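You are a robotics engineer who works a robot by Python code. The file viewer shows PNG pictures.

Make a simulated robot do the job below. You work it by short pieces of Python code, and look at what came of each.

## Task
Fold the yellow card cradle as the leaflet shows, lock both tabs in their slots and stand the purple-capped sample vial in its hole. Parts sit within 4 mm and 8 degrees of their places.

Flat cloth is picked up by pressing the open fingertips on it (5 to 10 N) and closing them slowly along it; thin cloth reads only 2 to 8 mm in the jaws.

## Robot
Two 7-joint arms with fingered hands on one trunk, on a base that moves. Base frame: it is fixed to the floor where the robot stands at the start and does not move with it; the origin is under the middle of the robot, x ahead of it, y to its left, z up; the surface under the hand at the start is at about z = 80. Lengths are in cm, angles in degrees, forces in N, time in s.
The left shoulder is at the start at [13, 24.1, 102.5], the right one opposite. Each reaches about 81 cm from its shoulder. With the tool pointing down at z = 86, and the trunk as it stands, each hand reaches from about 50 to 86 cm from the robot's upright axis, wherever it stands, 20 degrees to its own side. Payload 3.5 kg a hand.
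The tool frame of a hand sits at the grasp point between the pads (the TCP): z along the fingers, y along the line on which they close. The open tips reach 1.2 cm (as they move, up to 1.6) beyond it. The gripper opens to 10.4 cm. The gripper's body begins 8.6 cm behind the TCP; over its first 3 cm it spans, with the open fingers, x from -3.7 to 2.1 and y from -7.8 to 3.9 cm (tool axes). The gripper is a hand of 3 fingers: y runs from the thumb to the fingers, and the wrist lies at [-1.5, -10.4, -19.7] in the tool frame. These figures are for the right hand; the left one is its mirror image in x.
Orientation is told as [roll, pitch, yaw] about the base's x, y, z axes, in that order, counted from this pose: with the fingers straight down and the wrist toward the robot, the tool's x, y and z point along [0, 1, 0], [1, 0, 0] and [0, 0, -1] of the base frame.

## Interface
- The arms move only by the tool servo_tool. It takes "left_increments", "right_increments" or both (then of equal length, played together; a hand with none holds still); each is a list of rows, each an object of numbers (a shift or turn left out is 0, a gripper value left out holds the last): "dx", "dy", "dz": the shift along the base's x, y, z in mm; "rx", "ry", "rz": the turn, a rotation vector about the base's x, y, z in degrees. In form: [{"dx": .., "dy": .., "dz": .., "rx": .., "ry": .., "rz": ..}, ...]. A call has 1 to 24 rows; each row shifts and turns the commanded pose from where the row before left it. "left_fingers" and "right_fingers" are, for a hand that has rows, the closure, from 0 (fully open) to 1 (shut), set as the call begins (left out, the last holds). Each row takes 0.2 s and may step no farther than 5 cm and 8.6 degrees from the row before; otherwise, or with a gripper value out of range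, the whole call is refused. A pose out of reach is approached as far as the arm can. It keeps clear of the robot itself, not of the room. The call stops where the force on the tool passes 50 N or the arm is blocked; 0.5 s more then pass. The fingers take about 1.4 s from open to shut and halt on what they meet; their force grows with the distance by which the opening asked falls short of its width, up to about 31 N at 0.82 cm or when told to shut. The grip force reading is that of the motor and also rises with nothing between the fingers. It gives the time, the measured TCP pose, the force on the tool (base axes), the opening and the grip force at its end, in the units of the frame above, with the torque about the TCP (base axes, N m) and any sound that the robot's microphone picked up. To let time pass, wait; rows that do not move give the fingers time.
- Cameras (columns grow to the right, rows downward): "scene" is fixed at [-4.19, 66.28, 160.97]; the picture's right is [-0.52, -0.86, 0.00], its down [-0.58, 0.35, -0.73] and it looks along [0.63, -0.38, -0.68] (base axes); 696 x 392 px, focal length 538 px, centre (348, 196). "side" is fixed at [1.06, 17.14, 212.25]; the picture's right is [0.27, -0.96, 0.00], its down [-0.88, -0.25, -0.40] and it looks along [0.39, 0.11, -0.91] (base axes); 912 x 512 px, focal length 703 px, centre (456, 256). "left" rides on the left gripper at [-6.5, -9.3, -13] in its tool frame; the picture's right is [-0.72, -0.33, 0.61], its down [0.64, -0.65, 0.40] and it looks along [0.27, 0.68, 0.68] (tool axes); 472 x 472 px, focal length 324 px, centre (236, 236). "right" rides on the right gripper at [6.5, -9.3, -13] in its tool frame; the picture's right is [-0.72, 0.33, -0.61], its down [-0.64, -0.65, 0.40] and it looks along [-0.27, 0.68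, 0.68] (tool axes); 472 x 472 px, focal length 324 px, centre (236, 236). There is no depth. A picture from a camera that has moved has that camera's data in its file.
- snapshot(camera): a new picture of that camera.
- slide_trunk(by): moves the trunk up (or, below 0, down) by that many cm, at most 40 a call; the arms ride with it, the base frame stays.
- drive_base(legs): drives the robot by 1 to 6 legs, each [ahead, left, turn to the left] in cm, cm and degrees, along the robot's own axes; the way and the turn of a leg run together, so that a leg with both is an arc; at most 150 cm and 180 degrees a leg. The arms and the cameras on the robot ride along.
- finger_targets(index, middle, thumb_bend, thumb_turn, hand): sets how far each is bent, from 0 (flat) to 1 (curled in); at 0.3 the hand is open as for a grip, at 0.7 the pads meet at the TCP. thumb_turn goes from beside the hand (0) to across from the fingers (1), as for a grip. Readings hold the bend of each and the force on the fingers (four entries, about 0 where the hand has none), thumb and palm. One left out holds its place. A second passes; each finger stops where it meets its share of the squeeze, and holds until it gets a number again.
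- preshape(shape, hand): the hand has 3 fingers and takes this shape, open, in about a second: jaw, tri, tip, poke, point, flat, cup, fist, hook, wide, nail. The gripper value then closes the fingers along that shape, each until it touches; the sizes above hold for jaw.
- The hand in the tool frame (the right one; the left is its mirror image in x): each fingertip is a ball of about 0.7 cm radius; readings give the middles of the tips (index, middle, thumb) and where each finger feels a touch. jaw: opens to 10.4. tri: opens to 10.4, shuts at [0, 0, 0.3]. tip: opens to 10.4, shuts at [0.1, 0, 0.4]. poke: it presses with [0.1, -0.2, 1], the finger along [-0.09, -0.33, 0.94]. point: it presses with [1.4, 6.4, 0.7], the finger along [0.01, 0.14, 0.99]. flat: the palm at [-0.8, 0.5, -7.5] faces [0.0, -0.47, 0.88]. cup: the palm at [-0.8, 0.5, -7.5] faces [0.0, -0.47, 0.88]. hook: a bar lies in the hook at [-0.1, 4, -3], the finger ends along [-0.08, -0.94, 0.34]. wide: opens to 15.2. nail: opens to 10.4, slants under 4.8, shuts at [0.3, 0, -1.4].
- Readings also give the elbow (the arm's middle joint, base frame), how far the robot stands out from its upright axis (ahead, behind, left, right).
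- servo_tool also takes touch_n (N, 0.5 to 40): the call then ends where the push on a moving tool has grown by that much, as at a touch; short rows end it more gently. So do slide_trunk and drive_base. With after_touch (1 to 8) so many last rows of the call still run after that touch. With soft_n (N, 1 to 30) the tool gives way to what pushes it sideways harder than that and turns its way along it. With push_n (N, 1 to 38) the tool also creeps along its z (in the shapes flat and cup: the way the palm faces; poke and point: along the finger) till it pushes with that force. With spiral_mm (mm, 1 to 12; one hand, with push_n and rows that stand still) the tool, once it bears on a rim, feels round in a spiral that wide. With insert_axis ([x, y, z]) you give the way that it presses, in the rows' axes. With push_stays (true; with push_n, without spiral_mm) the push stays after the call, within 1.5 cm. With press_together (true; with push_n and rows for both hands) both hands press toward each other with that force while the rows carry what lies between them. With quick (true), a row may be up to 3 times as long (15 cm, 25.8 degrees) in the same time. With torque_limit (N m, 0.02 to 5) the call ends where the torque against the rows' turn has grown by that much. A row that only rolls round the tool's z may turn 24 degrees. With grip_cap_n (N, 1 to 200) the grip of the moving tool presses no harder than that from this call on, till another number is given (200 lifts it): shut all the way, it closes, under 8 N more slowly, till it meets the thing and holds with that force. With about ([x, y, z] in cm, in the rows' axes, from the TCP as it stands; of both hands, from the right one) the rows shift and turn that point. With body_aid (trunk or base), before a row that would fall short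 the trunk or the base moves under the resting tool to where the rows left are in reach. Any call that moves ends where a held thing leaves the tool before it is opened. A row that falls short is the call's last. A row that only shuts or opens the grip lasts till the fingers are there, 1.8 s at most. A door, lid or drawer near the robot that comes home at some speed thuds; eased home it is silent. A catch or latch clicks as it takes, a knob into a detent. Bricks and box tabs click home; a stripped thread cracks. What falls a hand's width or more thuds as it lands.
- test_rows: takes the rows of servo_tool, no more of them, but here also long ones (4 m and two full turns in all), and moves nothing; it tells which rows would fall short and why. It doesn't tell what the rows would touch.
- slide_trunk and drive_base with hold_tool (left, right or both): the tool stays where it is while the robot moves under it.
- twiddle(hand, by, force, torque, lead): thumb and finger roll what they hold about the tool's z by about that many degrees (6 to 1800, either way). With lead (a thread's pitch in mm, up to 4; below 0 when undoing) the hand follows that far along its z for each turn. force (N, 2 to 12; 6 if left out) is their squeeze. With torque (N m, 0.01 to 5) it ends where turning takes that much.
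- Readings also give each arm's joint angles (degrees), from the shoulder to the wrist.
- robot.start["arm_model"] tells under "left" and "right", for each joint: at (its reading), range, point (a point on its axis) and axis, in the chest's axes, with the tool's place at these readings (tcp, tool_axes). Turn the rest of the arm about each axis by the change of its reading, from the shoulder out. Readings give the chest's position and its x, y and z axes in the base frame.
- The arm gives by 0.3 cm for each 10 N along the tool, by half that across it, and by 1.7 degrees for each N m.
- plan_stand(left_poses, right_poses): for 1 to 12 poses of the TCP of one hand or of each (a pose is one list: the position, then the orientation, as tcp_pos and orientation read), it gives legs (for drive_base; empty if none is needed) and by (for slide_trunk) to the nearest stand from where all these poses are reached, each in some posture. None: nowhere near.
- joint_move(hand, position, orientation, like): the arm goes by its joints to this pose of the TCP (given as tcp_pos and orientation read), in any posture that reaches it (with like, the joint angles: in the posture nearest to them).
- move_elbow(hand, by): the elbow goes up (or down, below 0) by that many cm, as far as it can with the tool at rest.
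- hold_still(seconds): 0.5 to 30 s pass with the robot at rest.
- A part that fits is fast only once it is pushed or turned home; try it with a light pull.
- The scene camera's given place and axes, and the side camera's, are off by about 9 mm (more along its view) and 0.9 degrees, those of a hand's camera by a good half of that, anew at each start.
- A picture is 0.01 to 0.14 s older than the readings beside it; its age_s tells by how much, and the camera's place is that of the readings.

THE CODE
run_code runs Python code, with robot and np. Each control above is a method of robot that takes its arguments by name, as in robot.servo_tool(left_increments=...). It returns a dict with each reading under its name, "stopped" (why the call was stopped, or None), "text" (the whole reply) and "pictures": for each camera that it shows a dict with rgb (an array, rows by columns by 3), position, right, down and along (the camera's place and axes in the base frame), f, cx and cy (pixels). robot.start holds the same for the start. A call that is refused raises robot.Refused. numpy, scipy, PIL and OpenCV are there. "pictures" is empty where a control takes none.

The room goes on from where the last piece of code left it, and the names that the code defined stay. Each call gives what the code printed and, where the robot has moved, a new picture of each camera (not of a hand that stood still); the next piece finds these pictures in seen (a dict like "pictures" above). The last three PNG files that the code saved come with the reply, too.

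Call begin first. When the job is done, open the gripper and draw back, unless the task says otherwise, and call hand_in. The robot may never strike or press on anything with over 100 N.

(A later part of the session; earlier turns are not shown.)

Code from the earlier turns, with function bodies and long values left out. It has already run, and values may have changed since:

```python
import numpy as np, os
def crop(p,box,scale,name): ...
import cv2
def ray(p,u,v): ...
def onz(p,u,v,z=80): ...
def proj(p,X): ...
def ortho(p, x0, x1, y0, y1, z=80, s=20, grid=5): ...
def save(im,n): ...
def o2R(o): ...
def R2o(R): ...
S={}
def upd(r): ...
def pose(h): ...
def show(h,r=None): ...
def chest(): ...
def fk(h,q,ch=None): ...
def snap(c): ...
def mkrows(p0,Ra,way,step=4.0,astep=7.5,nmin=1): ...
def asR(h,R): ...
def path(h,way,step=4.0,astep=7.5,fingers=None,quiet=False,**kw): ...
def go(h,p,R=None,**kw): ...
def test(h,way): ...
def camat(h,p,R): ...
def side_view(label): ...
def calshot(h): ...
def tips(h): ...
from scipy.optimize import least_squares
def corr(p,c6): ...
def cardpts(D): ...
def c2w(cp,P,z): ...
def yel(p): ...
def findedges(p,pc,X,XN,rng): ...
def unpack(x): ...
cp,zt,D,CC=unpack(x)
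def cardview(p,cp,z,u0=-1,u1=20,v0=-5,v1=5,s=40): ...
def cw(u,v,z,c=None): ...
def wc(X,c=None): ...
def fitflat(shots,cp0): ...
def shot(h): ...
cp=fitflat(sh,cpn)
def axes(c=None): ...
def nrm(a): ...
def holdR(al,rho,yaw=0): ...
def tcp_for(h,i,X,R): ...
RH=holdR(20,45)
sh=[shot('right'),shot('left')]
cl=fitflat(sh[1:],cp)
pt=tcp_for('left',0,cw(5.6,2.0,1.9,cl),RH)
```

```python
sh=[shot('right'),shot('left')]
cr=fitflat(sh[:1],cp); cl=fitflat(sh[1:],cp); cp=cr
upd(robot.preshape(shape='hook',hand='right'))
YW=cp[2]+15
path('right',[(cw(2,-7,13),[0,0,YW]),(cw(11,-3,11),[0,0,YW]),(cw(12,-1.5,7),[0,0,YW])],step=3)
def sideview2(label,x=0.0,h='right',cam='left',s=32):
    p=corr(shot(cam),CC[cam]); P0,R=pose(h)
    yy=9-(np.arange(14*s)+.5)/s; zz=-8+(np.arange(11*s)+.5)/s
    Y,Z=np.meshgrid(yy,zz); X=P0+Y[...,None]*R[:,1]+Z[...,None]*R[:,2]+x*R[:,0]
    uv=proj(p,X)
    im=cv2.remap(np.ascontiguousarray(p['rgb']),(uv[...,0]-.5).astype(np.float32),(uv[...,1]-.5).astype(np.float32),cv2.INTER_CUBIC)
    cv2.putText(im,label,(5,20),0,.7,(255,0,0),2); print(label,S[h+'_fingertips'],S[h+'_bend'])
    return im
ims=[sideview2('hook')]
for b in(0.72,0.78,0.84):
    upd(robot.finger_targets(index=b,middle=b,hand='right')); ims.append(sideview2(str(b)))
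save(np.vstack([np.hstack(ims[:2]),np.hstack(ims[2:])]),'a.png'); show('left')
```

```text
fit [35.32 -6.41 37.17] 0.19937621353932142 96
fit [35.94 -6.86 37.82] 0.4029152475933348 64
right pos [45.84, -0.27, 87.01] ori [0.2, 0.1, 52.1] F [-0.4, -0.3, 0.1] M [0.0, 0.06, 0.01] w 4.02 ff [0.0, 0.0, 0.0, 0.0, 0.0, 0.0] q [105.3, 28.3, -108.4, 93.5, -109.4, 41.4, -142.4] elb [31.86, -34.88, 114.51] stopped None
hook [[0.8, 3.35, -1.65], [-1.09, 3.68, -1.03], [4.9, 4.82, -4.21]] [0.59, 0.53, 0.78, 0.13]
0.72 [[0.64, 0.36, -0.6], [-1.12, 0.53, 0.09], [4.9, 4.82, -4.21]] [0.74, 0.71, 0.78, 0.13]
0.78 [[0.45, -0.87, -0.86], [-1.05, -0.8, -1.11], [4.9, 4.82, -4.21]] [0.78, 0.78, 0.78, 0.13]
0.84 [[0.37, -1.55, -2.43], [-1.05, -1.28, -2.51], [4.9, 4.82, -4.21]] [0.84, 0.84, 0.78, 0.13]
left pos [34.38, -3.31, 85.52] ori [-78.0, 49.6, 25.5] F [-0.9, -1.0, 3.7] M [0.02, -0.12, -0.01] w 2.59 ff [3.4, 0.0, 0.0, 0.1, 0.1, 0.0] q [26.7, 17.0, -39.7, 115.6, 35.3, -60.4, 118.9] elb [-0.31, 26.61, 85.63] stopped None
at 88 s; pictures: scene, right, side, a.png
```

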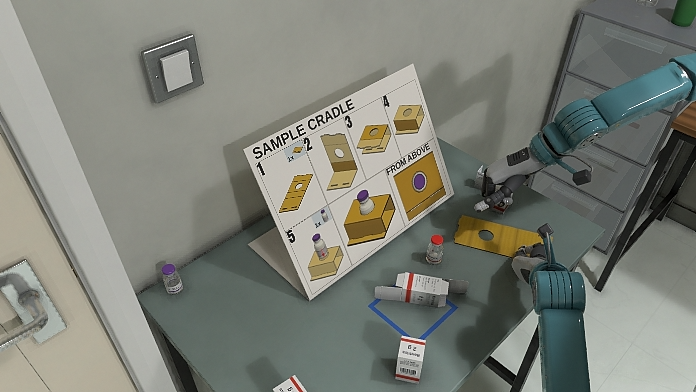

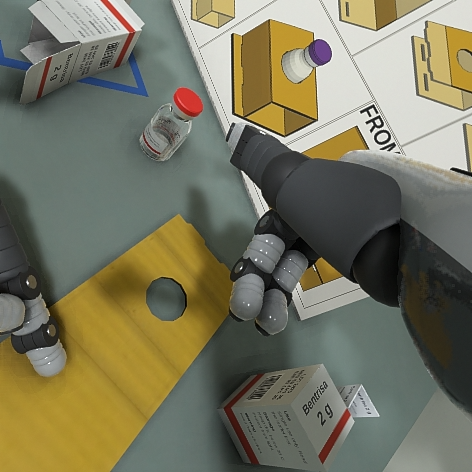

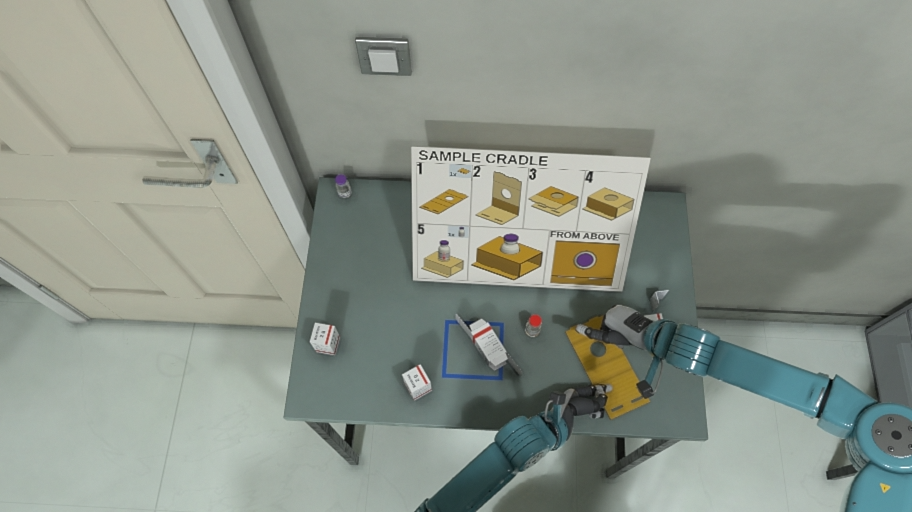

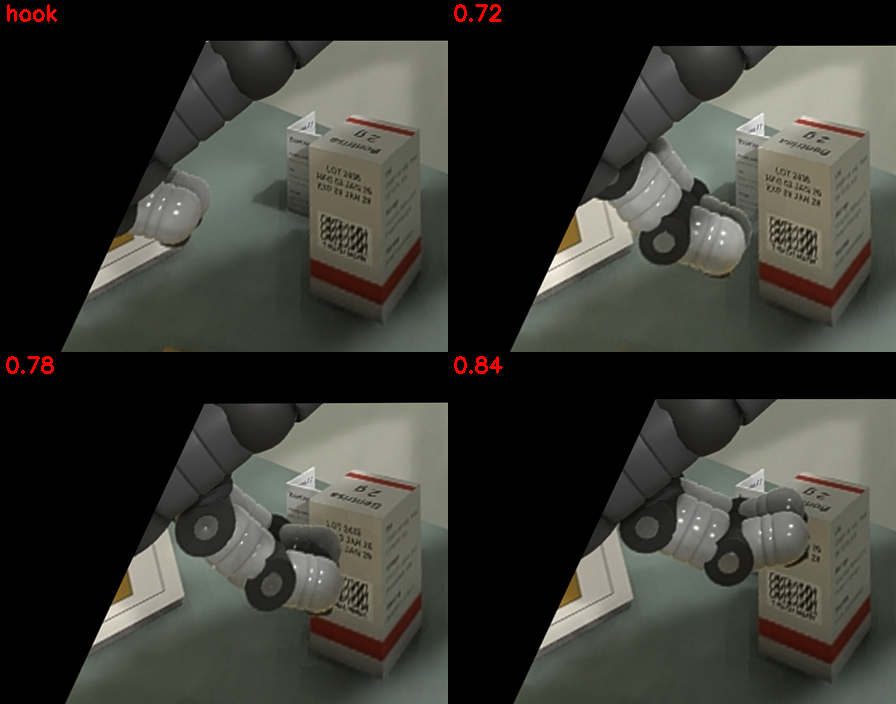

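```python
upd(robot.finger_targets(index=0.77,middle=0.77,thumb_bend=1.0,thumb_turn=0.25,hand='right')); upd(robot.hold_still(seconds=0.6)); print(S['right_fingertips'],S['right_bend'])
im=sideview2('.77')
sh=[shot('right')]; cp=fitflat(sh,cp); print('vial',wc([46.3,15.3,80]))
RS=o2R([0,0,cp[2]+12])
pt=tcp_for('right',0,cw(20.0,1.9,5),RS); print(wc(np.array([pt+RS@t for t in S['right_fingertips']])))
save(im,'a.png')
```

```text
[[0.49, -0.83, -0.76], [-1.03, -0.59, -0.98], [3.57, 4.0, -4.51]] [0.77, 0.77, 1.0, 0.18]
.77 [[0.49, -0.83, -0.76], [-1.03, -0.59, -0.98], [3.57, 4.0, -4.51]] [0.77, 0.77, 1.0, 0.18]
fit [35.73 -6.55 39.29] 0.06638961244927076 55
vial [22.01 10.21  0.  ]
[[20.    1.9   5.  ]
 [20.55  0.46  5.22]
 [24.08  5.92  8.75]]
at 90 s; pictures: scene, right, side, a.png
```

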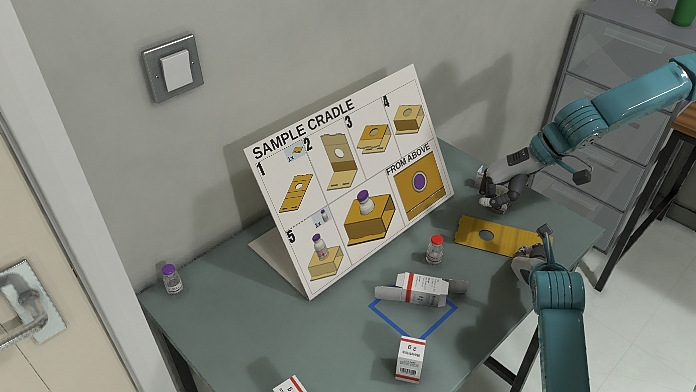

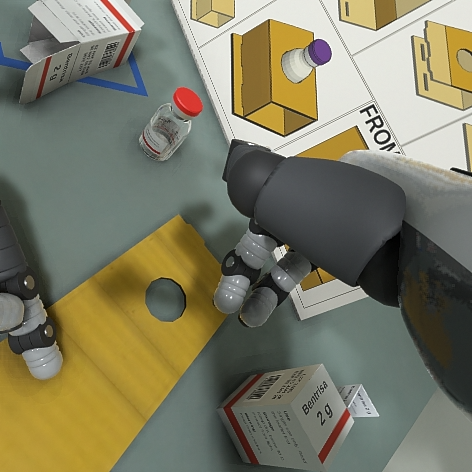

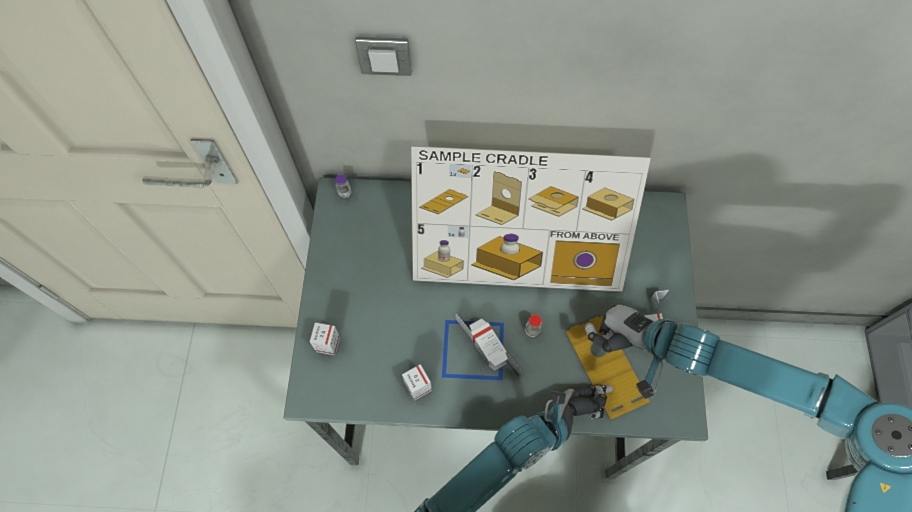

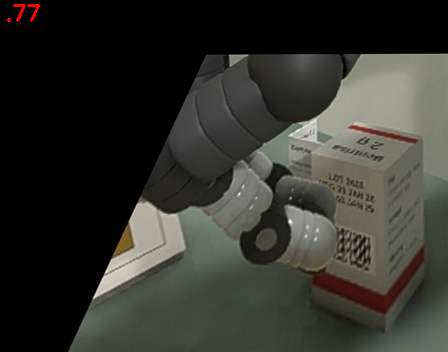

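```python
pt=tcp_for('right',0,cw(20.0,2.0,6),RS)
path('right',[(pt,RS),(pt-[0,0,4.2],RS)],step=2)
cp=fitflat([shot('right')],cp); print(wc(tips('right')))
go('right',tcp_for('right',0,cw(19.9,2.0,1.5),RS),RS,quiet=True)
r=upd(robot.servo_tool(right_increments=[dict(dz=-0.7)]*20,touch_n=2.0)); show('right'); print(S.get('right_touch'),wc(tips('right')),S['right_fingertips']); show('left')
a=shot('right'); b=shot('left')
crop(a,(130,200,330,400),4,'a.png'); crop(b,(150,0,350,140),5,'b.png')
```

```text
right pos [50.87, 7.96, 81.25] ori [-0.2, -0.2, 51.7] F [-0.8, 0.5, 0.2] M [0.01, 0.01, 0.04] w 5.35 ff [0.1, 0.0, 0.0, 0.1, 0.0, 0.0] q [94.7, 7.7, -106.1, 59.5, -100.5, 36.7, -158.3] elb [31.43, -24.31, 109.09] stopped None
fit [35.54 -6.71 39.63] 0.3747274093597128 28
[[20.24  1.83  2.01]
 [20.79  0.39  2.23]
 [24.31  5.86  5.76]]
right pos [50.45, 7.84, 80.06] ori [0.2, -0.1, 51.0] F [0.1, -0.2, 2.3] M [0.0, 0.05, 0.01] w 5.31 ff [2.2, 0.1, 0.1, 0.1, 0.0, 0.1] q [95.0, 7.5, -108.6, 60.0, -100.3, 34.8, -155.9] elb [31.53, -24.02, 108.99] stopped stopped in row 11 (right hand): the force on the tool changed by as much as was asked; the commanded pose now lies on the row's line, as far along as the tool got
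[[0.76, -1.11, 0.0], None, None] [[19.99  2.04  0.72]
 [20.38  0.57  1.04]
 [23.97  5.97  4.59]] [[0.49, -0.69, -0.66], [-1.03, -0.59, -0.98], [3.57, 4.0, -4.51]]
left pos [34.43, -3.36, 85.51] ori [-77.9, 49.3, 25.5] F [0.8, 1.3, 1.9] M [0.01, -0.11, 0.01] w 2.58 ff [1.6, 0.0, 0.0, 0.0, 0.0, 0.0] q [26.8, 17.0, -39.6, 116.4, 35.0, -61.0, 119.3] elb [-0.17, 26.82, 85.53] stopped stopped in row 11 (right hand): the force on the tool changed by as much as was asked; the commanded pose now lies on the row's line, as far along as the tool got
at 96 s; pictures: scene, right, side, a.png, b.png
```

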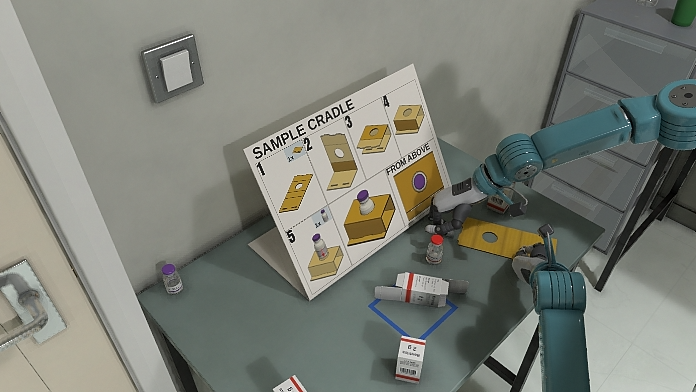

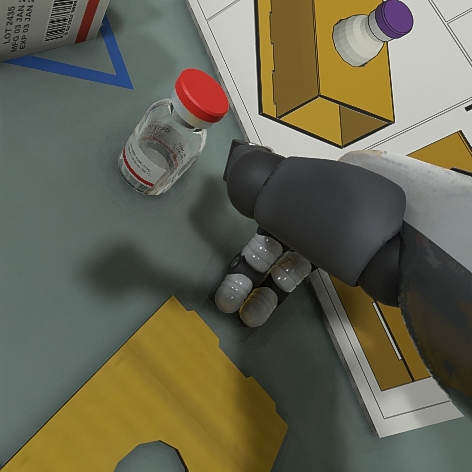

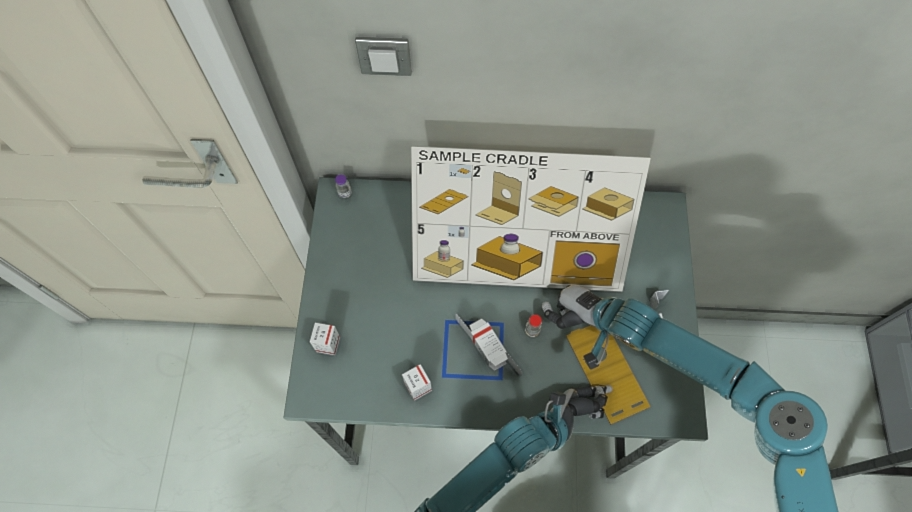

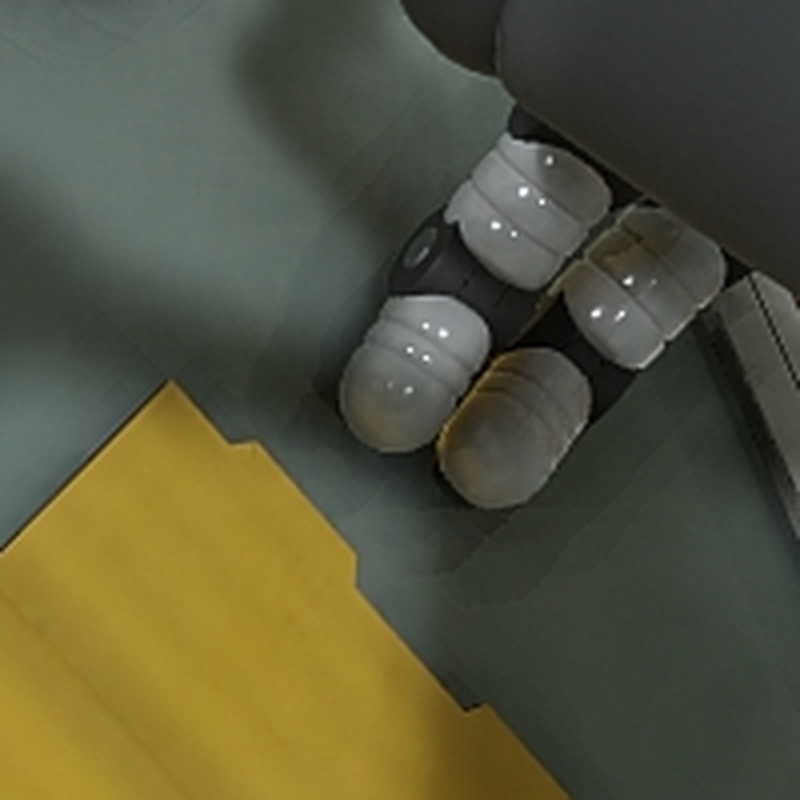

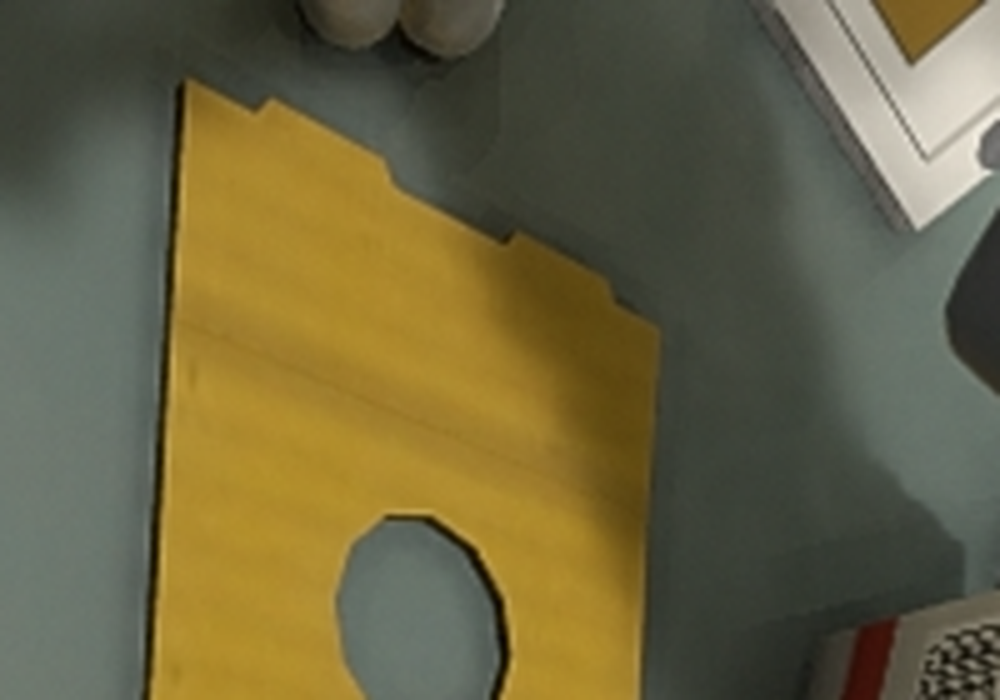

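```python
r=upd(robot.servo_tool(left_increments=[{}]*6,push_n=5,push_stays=True,insert_axis=[0,0,-1])); print(r['text'][-300:]); show('left'); show('right')
def fitflat(shots,cp0,rngs=(25,14,8,4,2)):
    c=np.array(cp0,float); P_,N_=cardpts(D)
    for rng in rngs:
        pcs=[corr(p,CC[p['hand']]) for p in shots]
        obs=[findedges(p,pc,c2w(c,P_,zt),c2w(c,P_+.05*N_,zt),rng) for p,pc in zip(shots,pcs)]
        f=lambda c:np.concatenate([(((proj(pc,c2w(c,P_,zt))-e)*n).sum(1))[ok] for pc,(e,n,ok) in zip(pcs,obs)])
        s=least_squares(f,c,loss='soft_l1',f_scale=.7);c=s.x
    print('fit',c,np.median(np.abs(s.fun)),len(s.fun)); return c
a=shot('right'); b=shot('left')
cl=fitflat([b],cp-[.6,.5,0]); cr=fitflat([a],cl)
print(wc(tips('left'),cl),wc(tips('left'),cr),wc(tips('right'),cr),S['left_touch'])
save(np.hstack([cardview(a,cr,zt,u1=22),cardview(b,cl,zt,u1=22)]),'a.png')
```

```text
a turn about the tool's z of: [360.0, -100.0]
trunk travel left (down, up): [-22.8, 52.6]
robot x, y, heading: [-11.68, -7.41, 12.7]
stands out: [69.2, 24.0, 38.0, 32.7]
chest position: [-5.28, -6.37, 113.52]
chest axes: [[0.957, 0.2178, -0.1918], [-0.222, 0.9751, -0.0002], [0.187, 0.0428, 0.9814]]
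left pos [34.49, -3.28, 85.35] ori [-78.0, 49.1, 25.7] F [-0.1, 2.3, 4.3] M [0.15, -0.16, 0.09] w 2.48 ff [4.6, 0.0, 0.0, 0.0, 0.0, 0.0] q [26.6, 17.0, -39.6, 116.2, 34.6, -60.5, 119.1] elb [-0.55, 26.81, 85.55] stopped None
right pos [50.43, 7.85, 80.01] ori [0.2, -0.1, 51.0] F [-0.6, -0.5, 0.2] M [0.0, 0.01, -0.01] w 5.62 ff [0.1, 0.1, 0.0, 0.0, 0.1, 0.1] q [94.9, 7.5, -108.6, 60.0, -100.3, 34.8, -155.9] elb [31.53, -24.02, 108.99] stopped None
fit [35.32 -7.31 40.16] 0.4667216701121759 54
fit [34.9  -6.98 39.07] 0.18128329639799645 24
[[5.93 2.21 1.17]
 [2.62 8.72 6.21]
 [5.7  5.06 3.92]] [[6.01 1.81 1.17]
 [2.57 8.25 6.21]
 [5.72 4.65 3.92]] [[20.12  1.88  0.79]
 [21.04  0.59  0.99]
 [24.58  6.03  4.54]] [[-0.09, 6.72, 0.49], None, None]
at 98 s; pictures: scene, right, side, a.png
```

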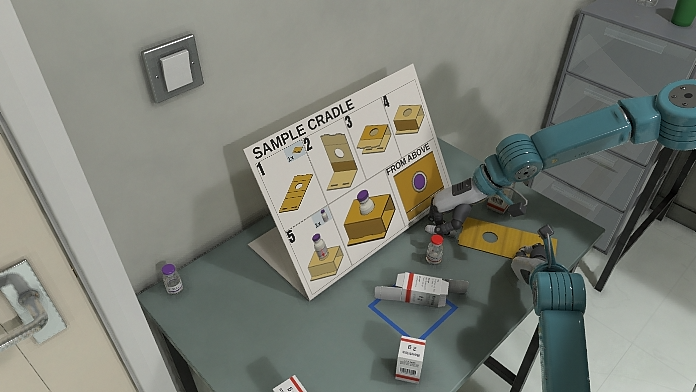

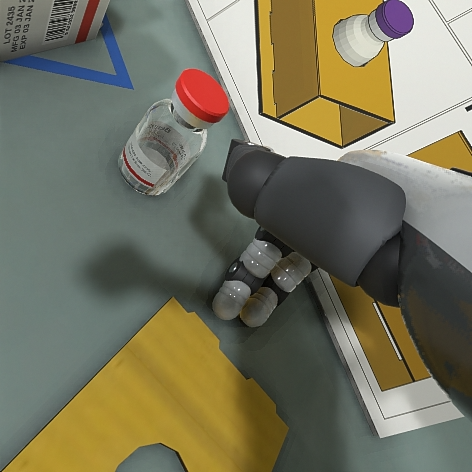

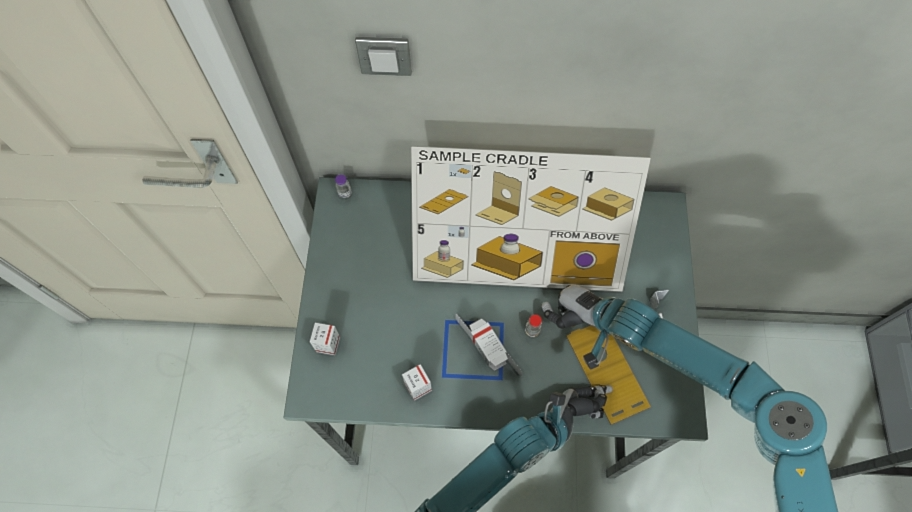

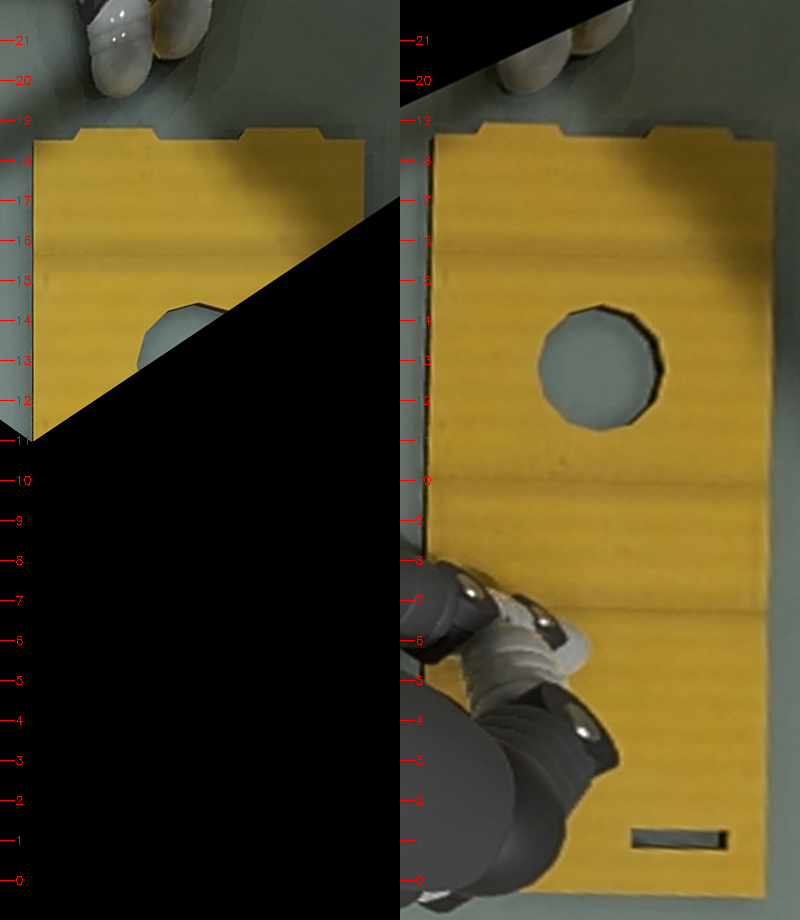

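```python
cp=cr
def crow(du=0,dv=0,dz=0,rot=0,yaw=0):
    eu,ev,ez=axes(); d=(eu*du+ev*dv+ez*dz)*10; w=ev*rot+ez*yaw
    return dict(dx=float(d[0]),dy=float(d[1]),dz=float(d[2]),rx=float(w[0]),ry=float(w[1]),rz=float(w[2]))
def cF(h):
    eu,ev,ez=axes(); F=np.array(S[h+'_force']); return np.array([F@eu,F@ev,F@ez])
def st():
    for h in('left','right'):
        print(h[0],'tips',wc(tips(h))[0],wc(tips(h))[1],wc(tips(h))[2],'F',cF(h),'ff',S[h+'_finger forces'][:2],S[h+'_finger forces'][4],'touch',S.get(h+'_touch'))
    t=S['text']; 
    for l in t.split('\n'):
        if 'stopped' in l or 'sound' in l or 'hear' in l or 'click' in l: print(l)
def upd(r):
    for h in('left','right'): S.pop(h+'_touch',None)
    for k,v in r.items():
        if k!='pictures': S[k]=v
    return r
upd(robot.servo_tool(right_increments=[{}]*3+[crow(du=-.1)]*8+[{}]*2,push_n=2.5)); st()
a=shot('right'); b=shot('left')
crop(a,(130,200,330,400),4,'a.png'); crop(b,(150,0,350,140),5,'b.png')
```

```text
l tips [5.97 1.73 1.18] [2.56 8.23 6.2 ] [5.69 4.63 3.91] F [1.02 0.46 4.3 ] ff [4.3, 0.0] 0.0 touch [[-0.13, 6.62, 0.61], None, None]
r tips [20.37  2.3   0.71] [20.43  0.68  0.92] [23.96  6.12  4.47] F [-0.53  0.3   2.7 ] ff [2.7, 0.0] 0.0 touch [[0.11, -0.56, -0.09], None, None]
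at 101 s; pictures: scene, right, side, a.png, b.png
```

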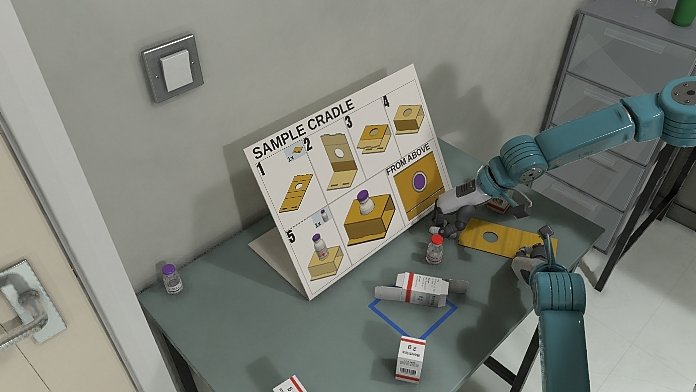

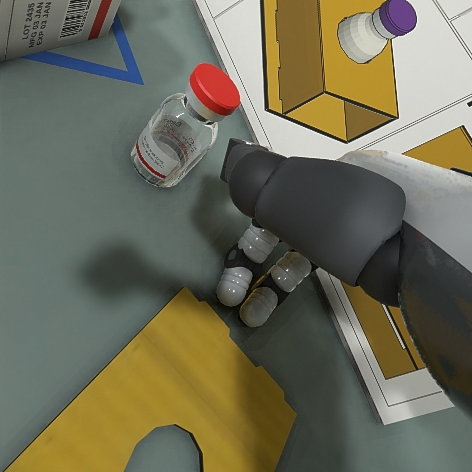

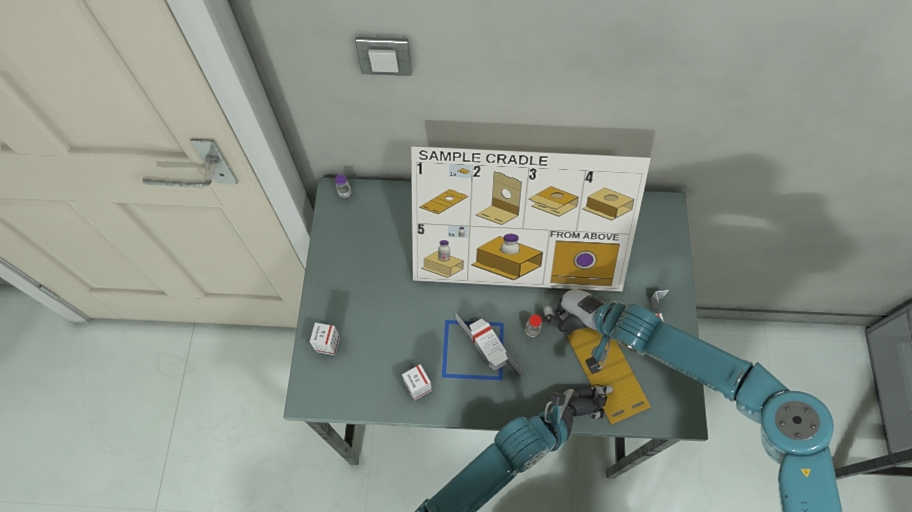

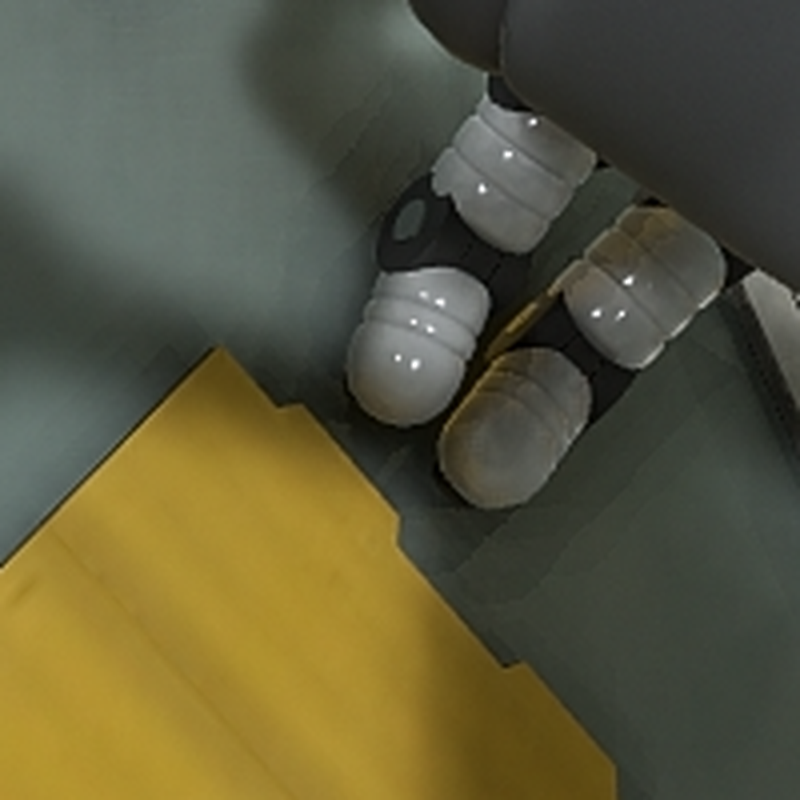

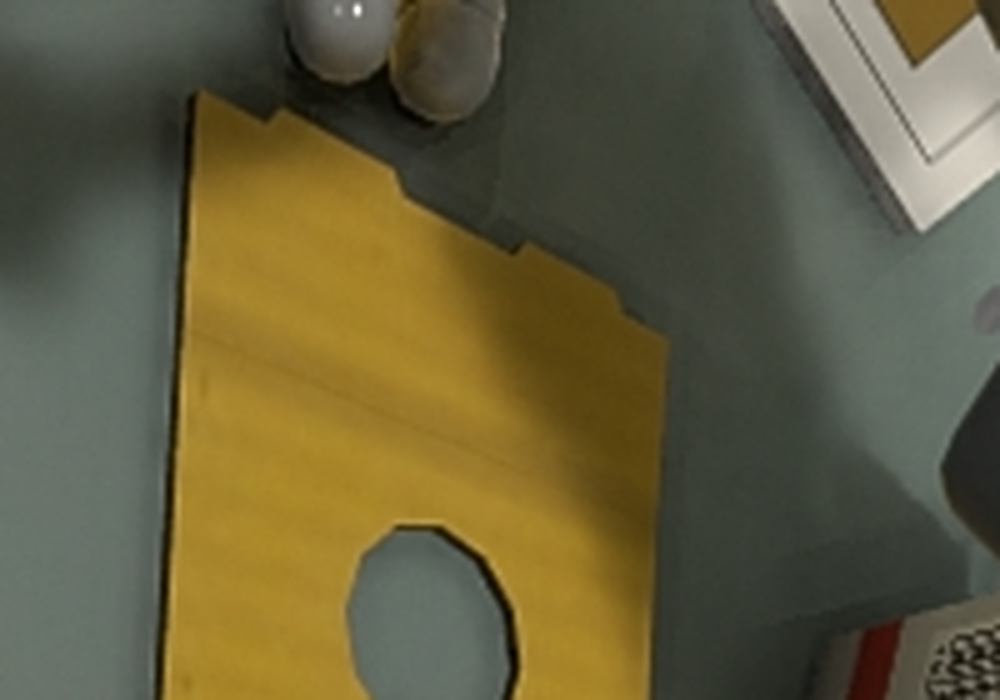

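```python
upd(robot.servo_tool(right_increments=[crow(du=-.1)]*14+[{}]*2,push_n=2.5)); st()
a=shot('right'); b=shot('left')
crop(a,(130,200,330,400),4,'a.png'); crop(b,(150,0,350,140),5,'b.png')
```

```text
l tips [5.79 1.69 1.13] [2.44 8.21 6.17] [5.54 4.59 3.86] F [-0.32 -0.39  4.5 ] ff [4.3, 0.0] 0.0 touch [[-0.1, 6.55, 0.57], None, None]
r tips [18.83  2.38  0.68] [18.88  0.76  0.89] [22.42  6.2   4.44] F [-1.31 -0.35  3.8 ] ff [3.3, 0.1] 0.0 touch [[0.13, -0.62, 0.01], None, None]
at 105 s; pictures: scene, right, side, a.png, b.png
```

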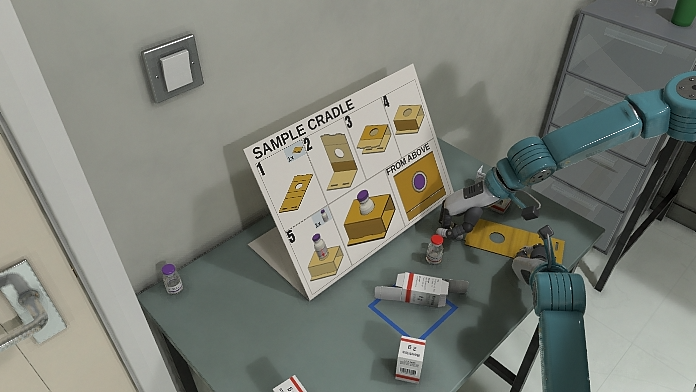

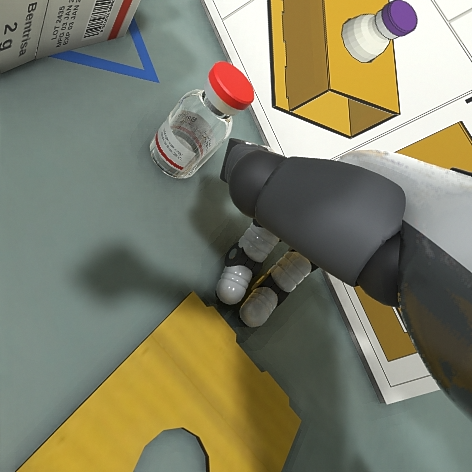

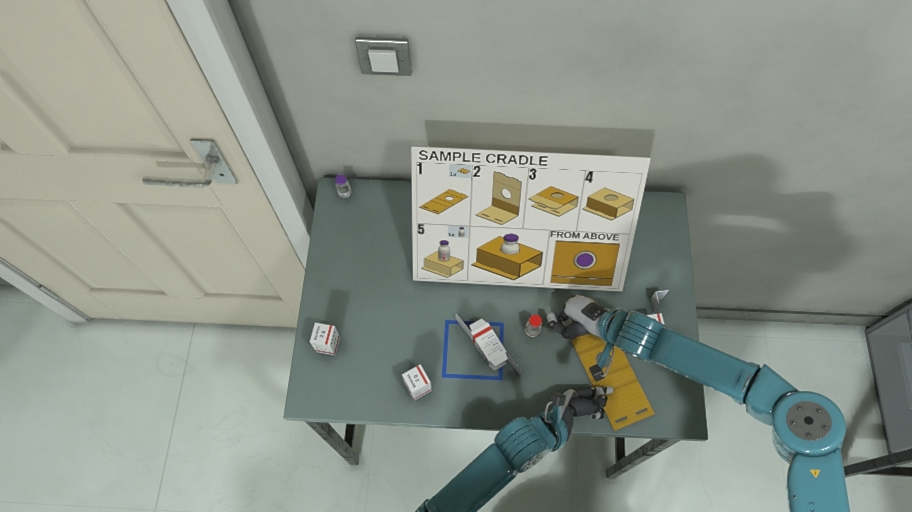

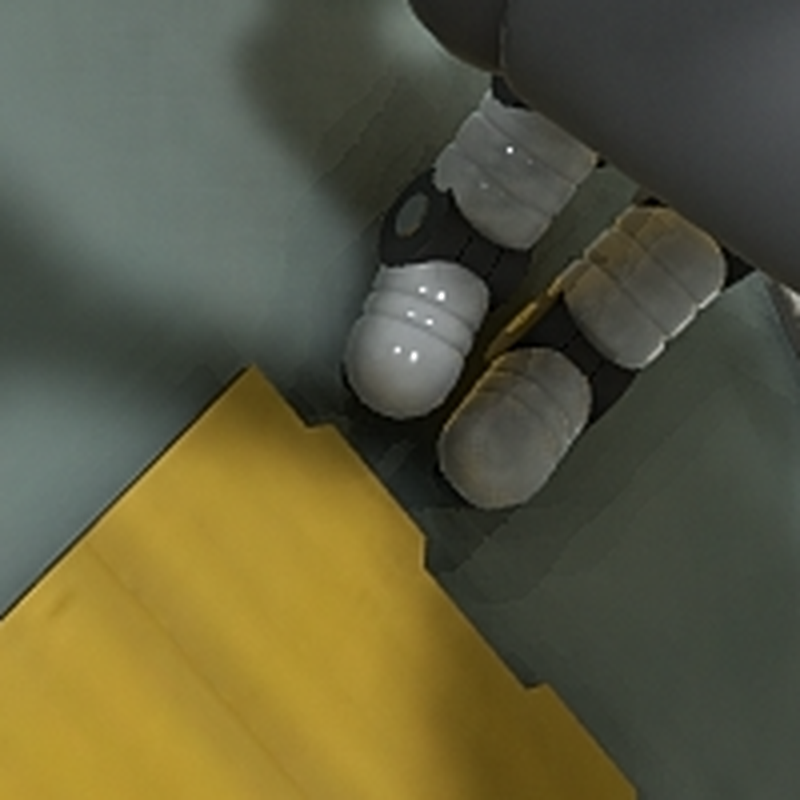

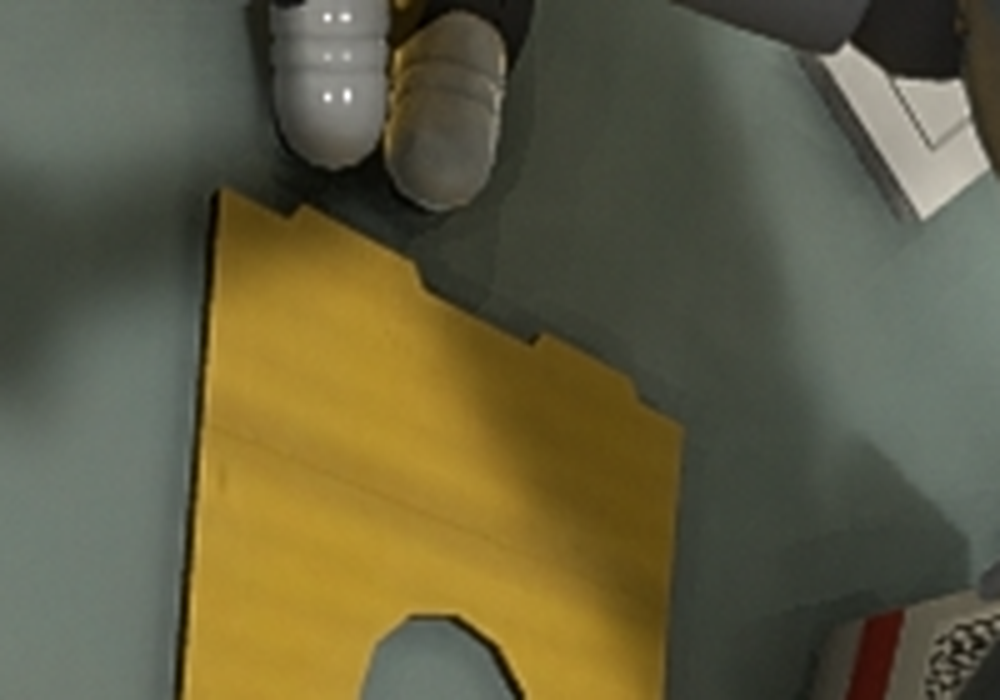

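```python
cr=fitflat([a],cp+[-1.0,-1.2,0]); print(wc(tips('right'),cr),S['right_fingertips'],wc(tips('left'),cr))
v1=cardview(a,cr,zt,u0=12,u1=23,s=50); 
upd(robot.servo_tool(right_increments=[crow(du=.3,dz=.3)]*2+[crow(dz=.5)]*2+[{}]*2)); st()
a1=shot('right'); c1=fitflat([a1],cr)
upd(robot.hold_still(seconds=4)); st()
a2=shot('right'); c2=fitflat([a2],c1)
save(np.hstack([v1,cardview(a2,c2,zt,u0=12,u1=23,s=50)]),'a.png')
save(cv2.resize(shot('left')['rgb'],None,fx=2,fy=2),'b.png')
```

```text
fit [33.9  -7.69 37.68] 0.22531932137576377 33
[[19.98  2.79  0.68]
 [20.08  1.17  0.89]
 [23.48  6.69  4.44]] [[0.57, -0.31, -0.77], [-1.03, -0.59, -0.98], [3.57, 4.0, -4.51]] [[6.97 1.78 1.13]
 [3.45 8.22 6.17]
 [6.64 4.67 3.86]]
l tips [5.81 1.7  1.12] [2.45 8.23 6.15] [5.55 4.6  3.85] F [-1.71 -0.67  4.2 ] ff [4.8, 0.0] 0.0 touch [[-0.14, 6.5, 0.66], None, None]
r tips [19.17  2.22  2.18] [19.65  0.78  2.46] [23.18  6.22  6.01] F [-0.02  0.92  0.  ] ff [0.0, 0.0] 0.1 touch None
fit [33.95 -7.67 37.67] 0.12888301391621831 27
l tips [5.81 1.7  1.12] [2.45 8.23 6.15] [5.55 4.6  3.85] F [-1.8   0.95  5.3 ] ff [4.8, 0.0] 0.0 touch [[-0.05, 6.5, 0.57], None, None]
r tips [19.17  2.2   2.17] [19.65  0.77  2.45] [23.21  6.33  5.9 ] F [-0.34  0.53  0.5 ] ff [0.0, 0.1] 0.1 touch None
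fit [33.94 -7.66 37.67] 0.1638086968648752 28
at 110 s; pictures: scene, right, side, a.png, b.png
```

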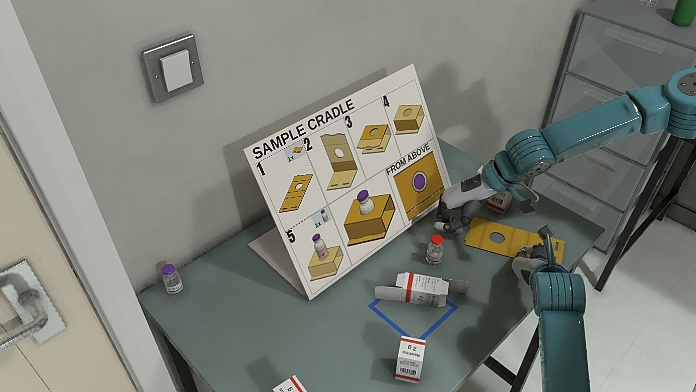

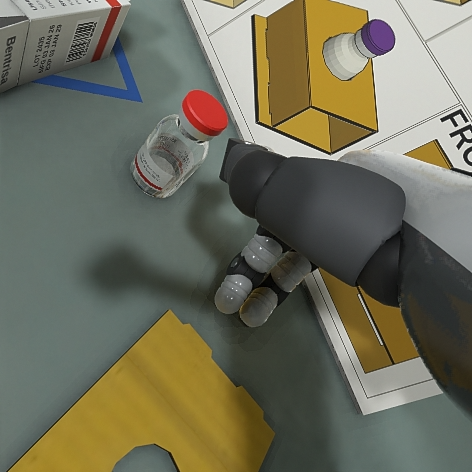

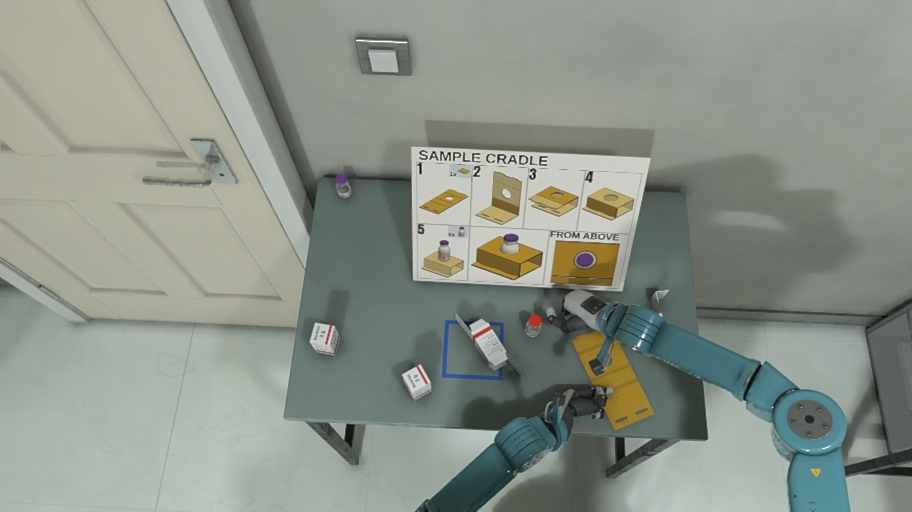

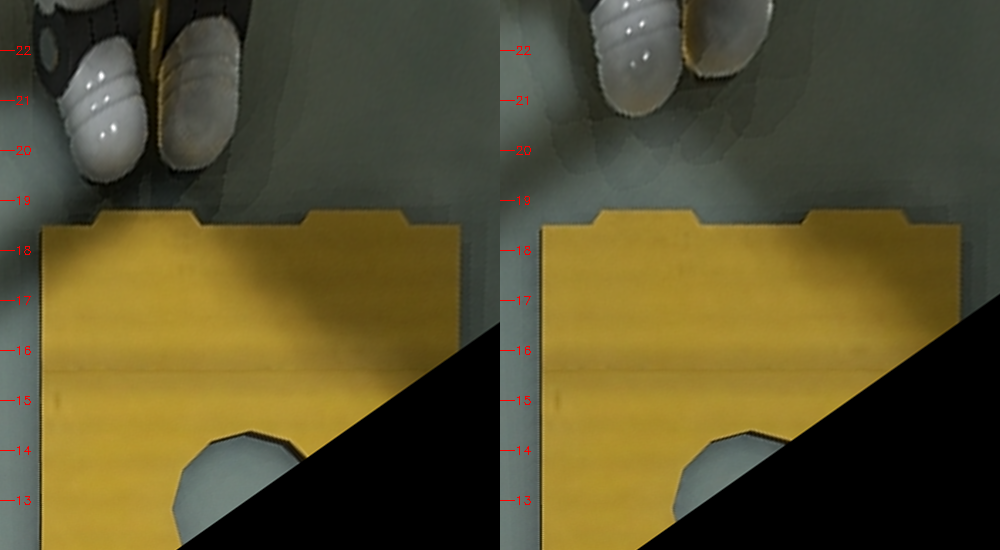

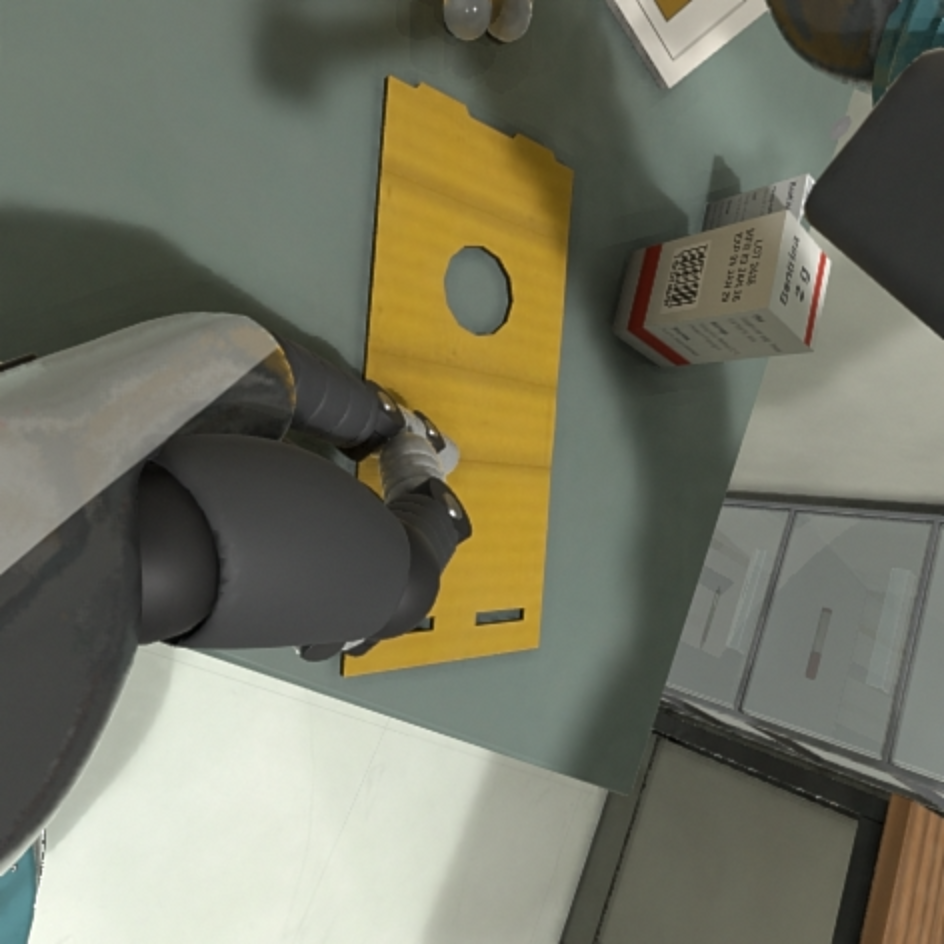

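```python
cp=c2
upd(robot.servo_tool(left_increments=[crow(dz=.4)]*3+[{}]))
RH=holdR(21,35,yaw=-3)
go('left',tcp_for('left',0,cw(5.3,2.0,1.9),RH),RH,step=1,quiet=True); st(); print(S['left_fingertips'])
upd(robot.servo_tool(left_increments=[dict(dz=-0.8)]*20,touch_n=3.0)); st()
upd(robot.servo_tool(left_increments=[{}]*8,push_n=8,push_stays=True,insert_axis=[0,0,-1])); st(); print(S['left_fingertips'])
a=shot('right'); cp=fitflat([a],cp); st()
save(cv2.resize(shot('left')['rgb'],None,fx=2,fy=2),'b.png')
```

```text
l tips [5.37 2.21 2.01] [1.34 8.59 6.97] [4.62 4.88 5.09] F [-0.14 -0.02  0.1 ] ff [0.1, 0.0] 0.1 touch None
r tips [20.31  2.6   2.14] [20.82  1.18  2.42] [24.27  6.8   5.95] F [ 0.77 -0.47  0.4 ] ff [0.1, 0.0] 0.0 touch None
[[-0.28, 6.25, 0.12], [0.98, -1.07, -5.01], [-1.0, 3.21, -2.6]]
l tips [5.04 2.   1.22] [1.24 8.26 6.12] [4.52 4.55 4.26] F [0.26 0.18 2.  ] ff [2.2, 0.0] 0.0 touch [[0.42, 6.58, 0.53], None, None]
r tips [20.3   2.61  2.14] [20.81  1.19  2.42] [24.24  6.8   6.05] F [-0.76 -1.31  0.1 ] ff [0.0, 0.0] 0.1 touch None
stopped in row 14 (left hand): the force on the tool changed by as much as was asked; the commanded pose now lies on the row's line, as far along as the tool got
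l tips [4.91 2.08 1.12] [1.26 8.46 5.82] [4.57 4.74 4.  ] F [1.76 1.3  8.1 ] ff [7.5, 0.0] 0.0 touch [[0.19, 6.39, 0.66], None, None]
r tips [20.29  2.64  2.16] [20.8   1.22  2.44] [24.24  6.83  6.07] F [-0.18  0.26  0.2 ] ff [0.0, 0.0] 0.0 touch None
[[-0.15, 5.79, 0.25], [0.98, -1.07, -5.01], [-1.0, 3.21, -2.6]]
fit [33.76 -7.64 37.5 ] 0.19394555208793723 29
l tips [5.03 1.97 1.12] [1.36 8.34 5.82] [4.69 4.63 4.  ] F [1.75 1.3  8.1 ] ff [7.5, 0.0] 0.0 touch [[0.19, 6.39, 0.66], None, None]
r tips [20.41  2.58  2.16] [20.93  1.16  2.44] [24.34  6.78  6.07] F [-0.18  0.26  0.2 ] ff [0.0, 0.0] 0.0 touch None
at 117 s; pictures: scene, left, side, b.png
```

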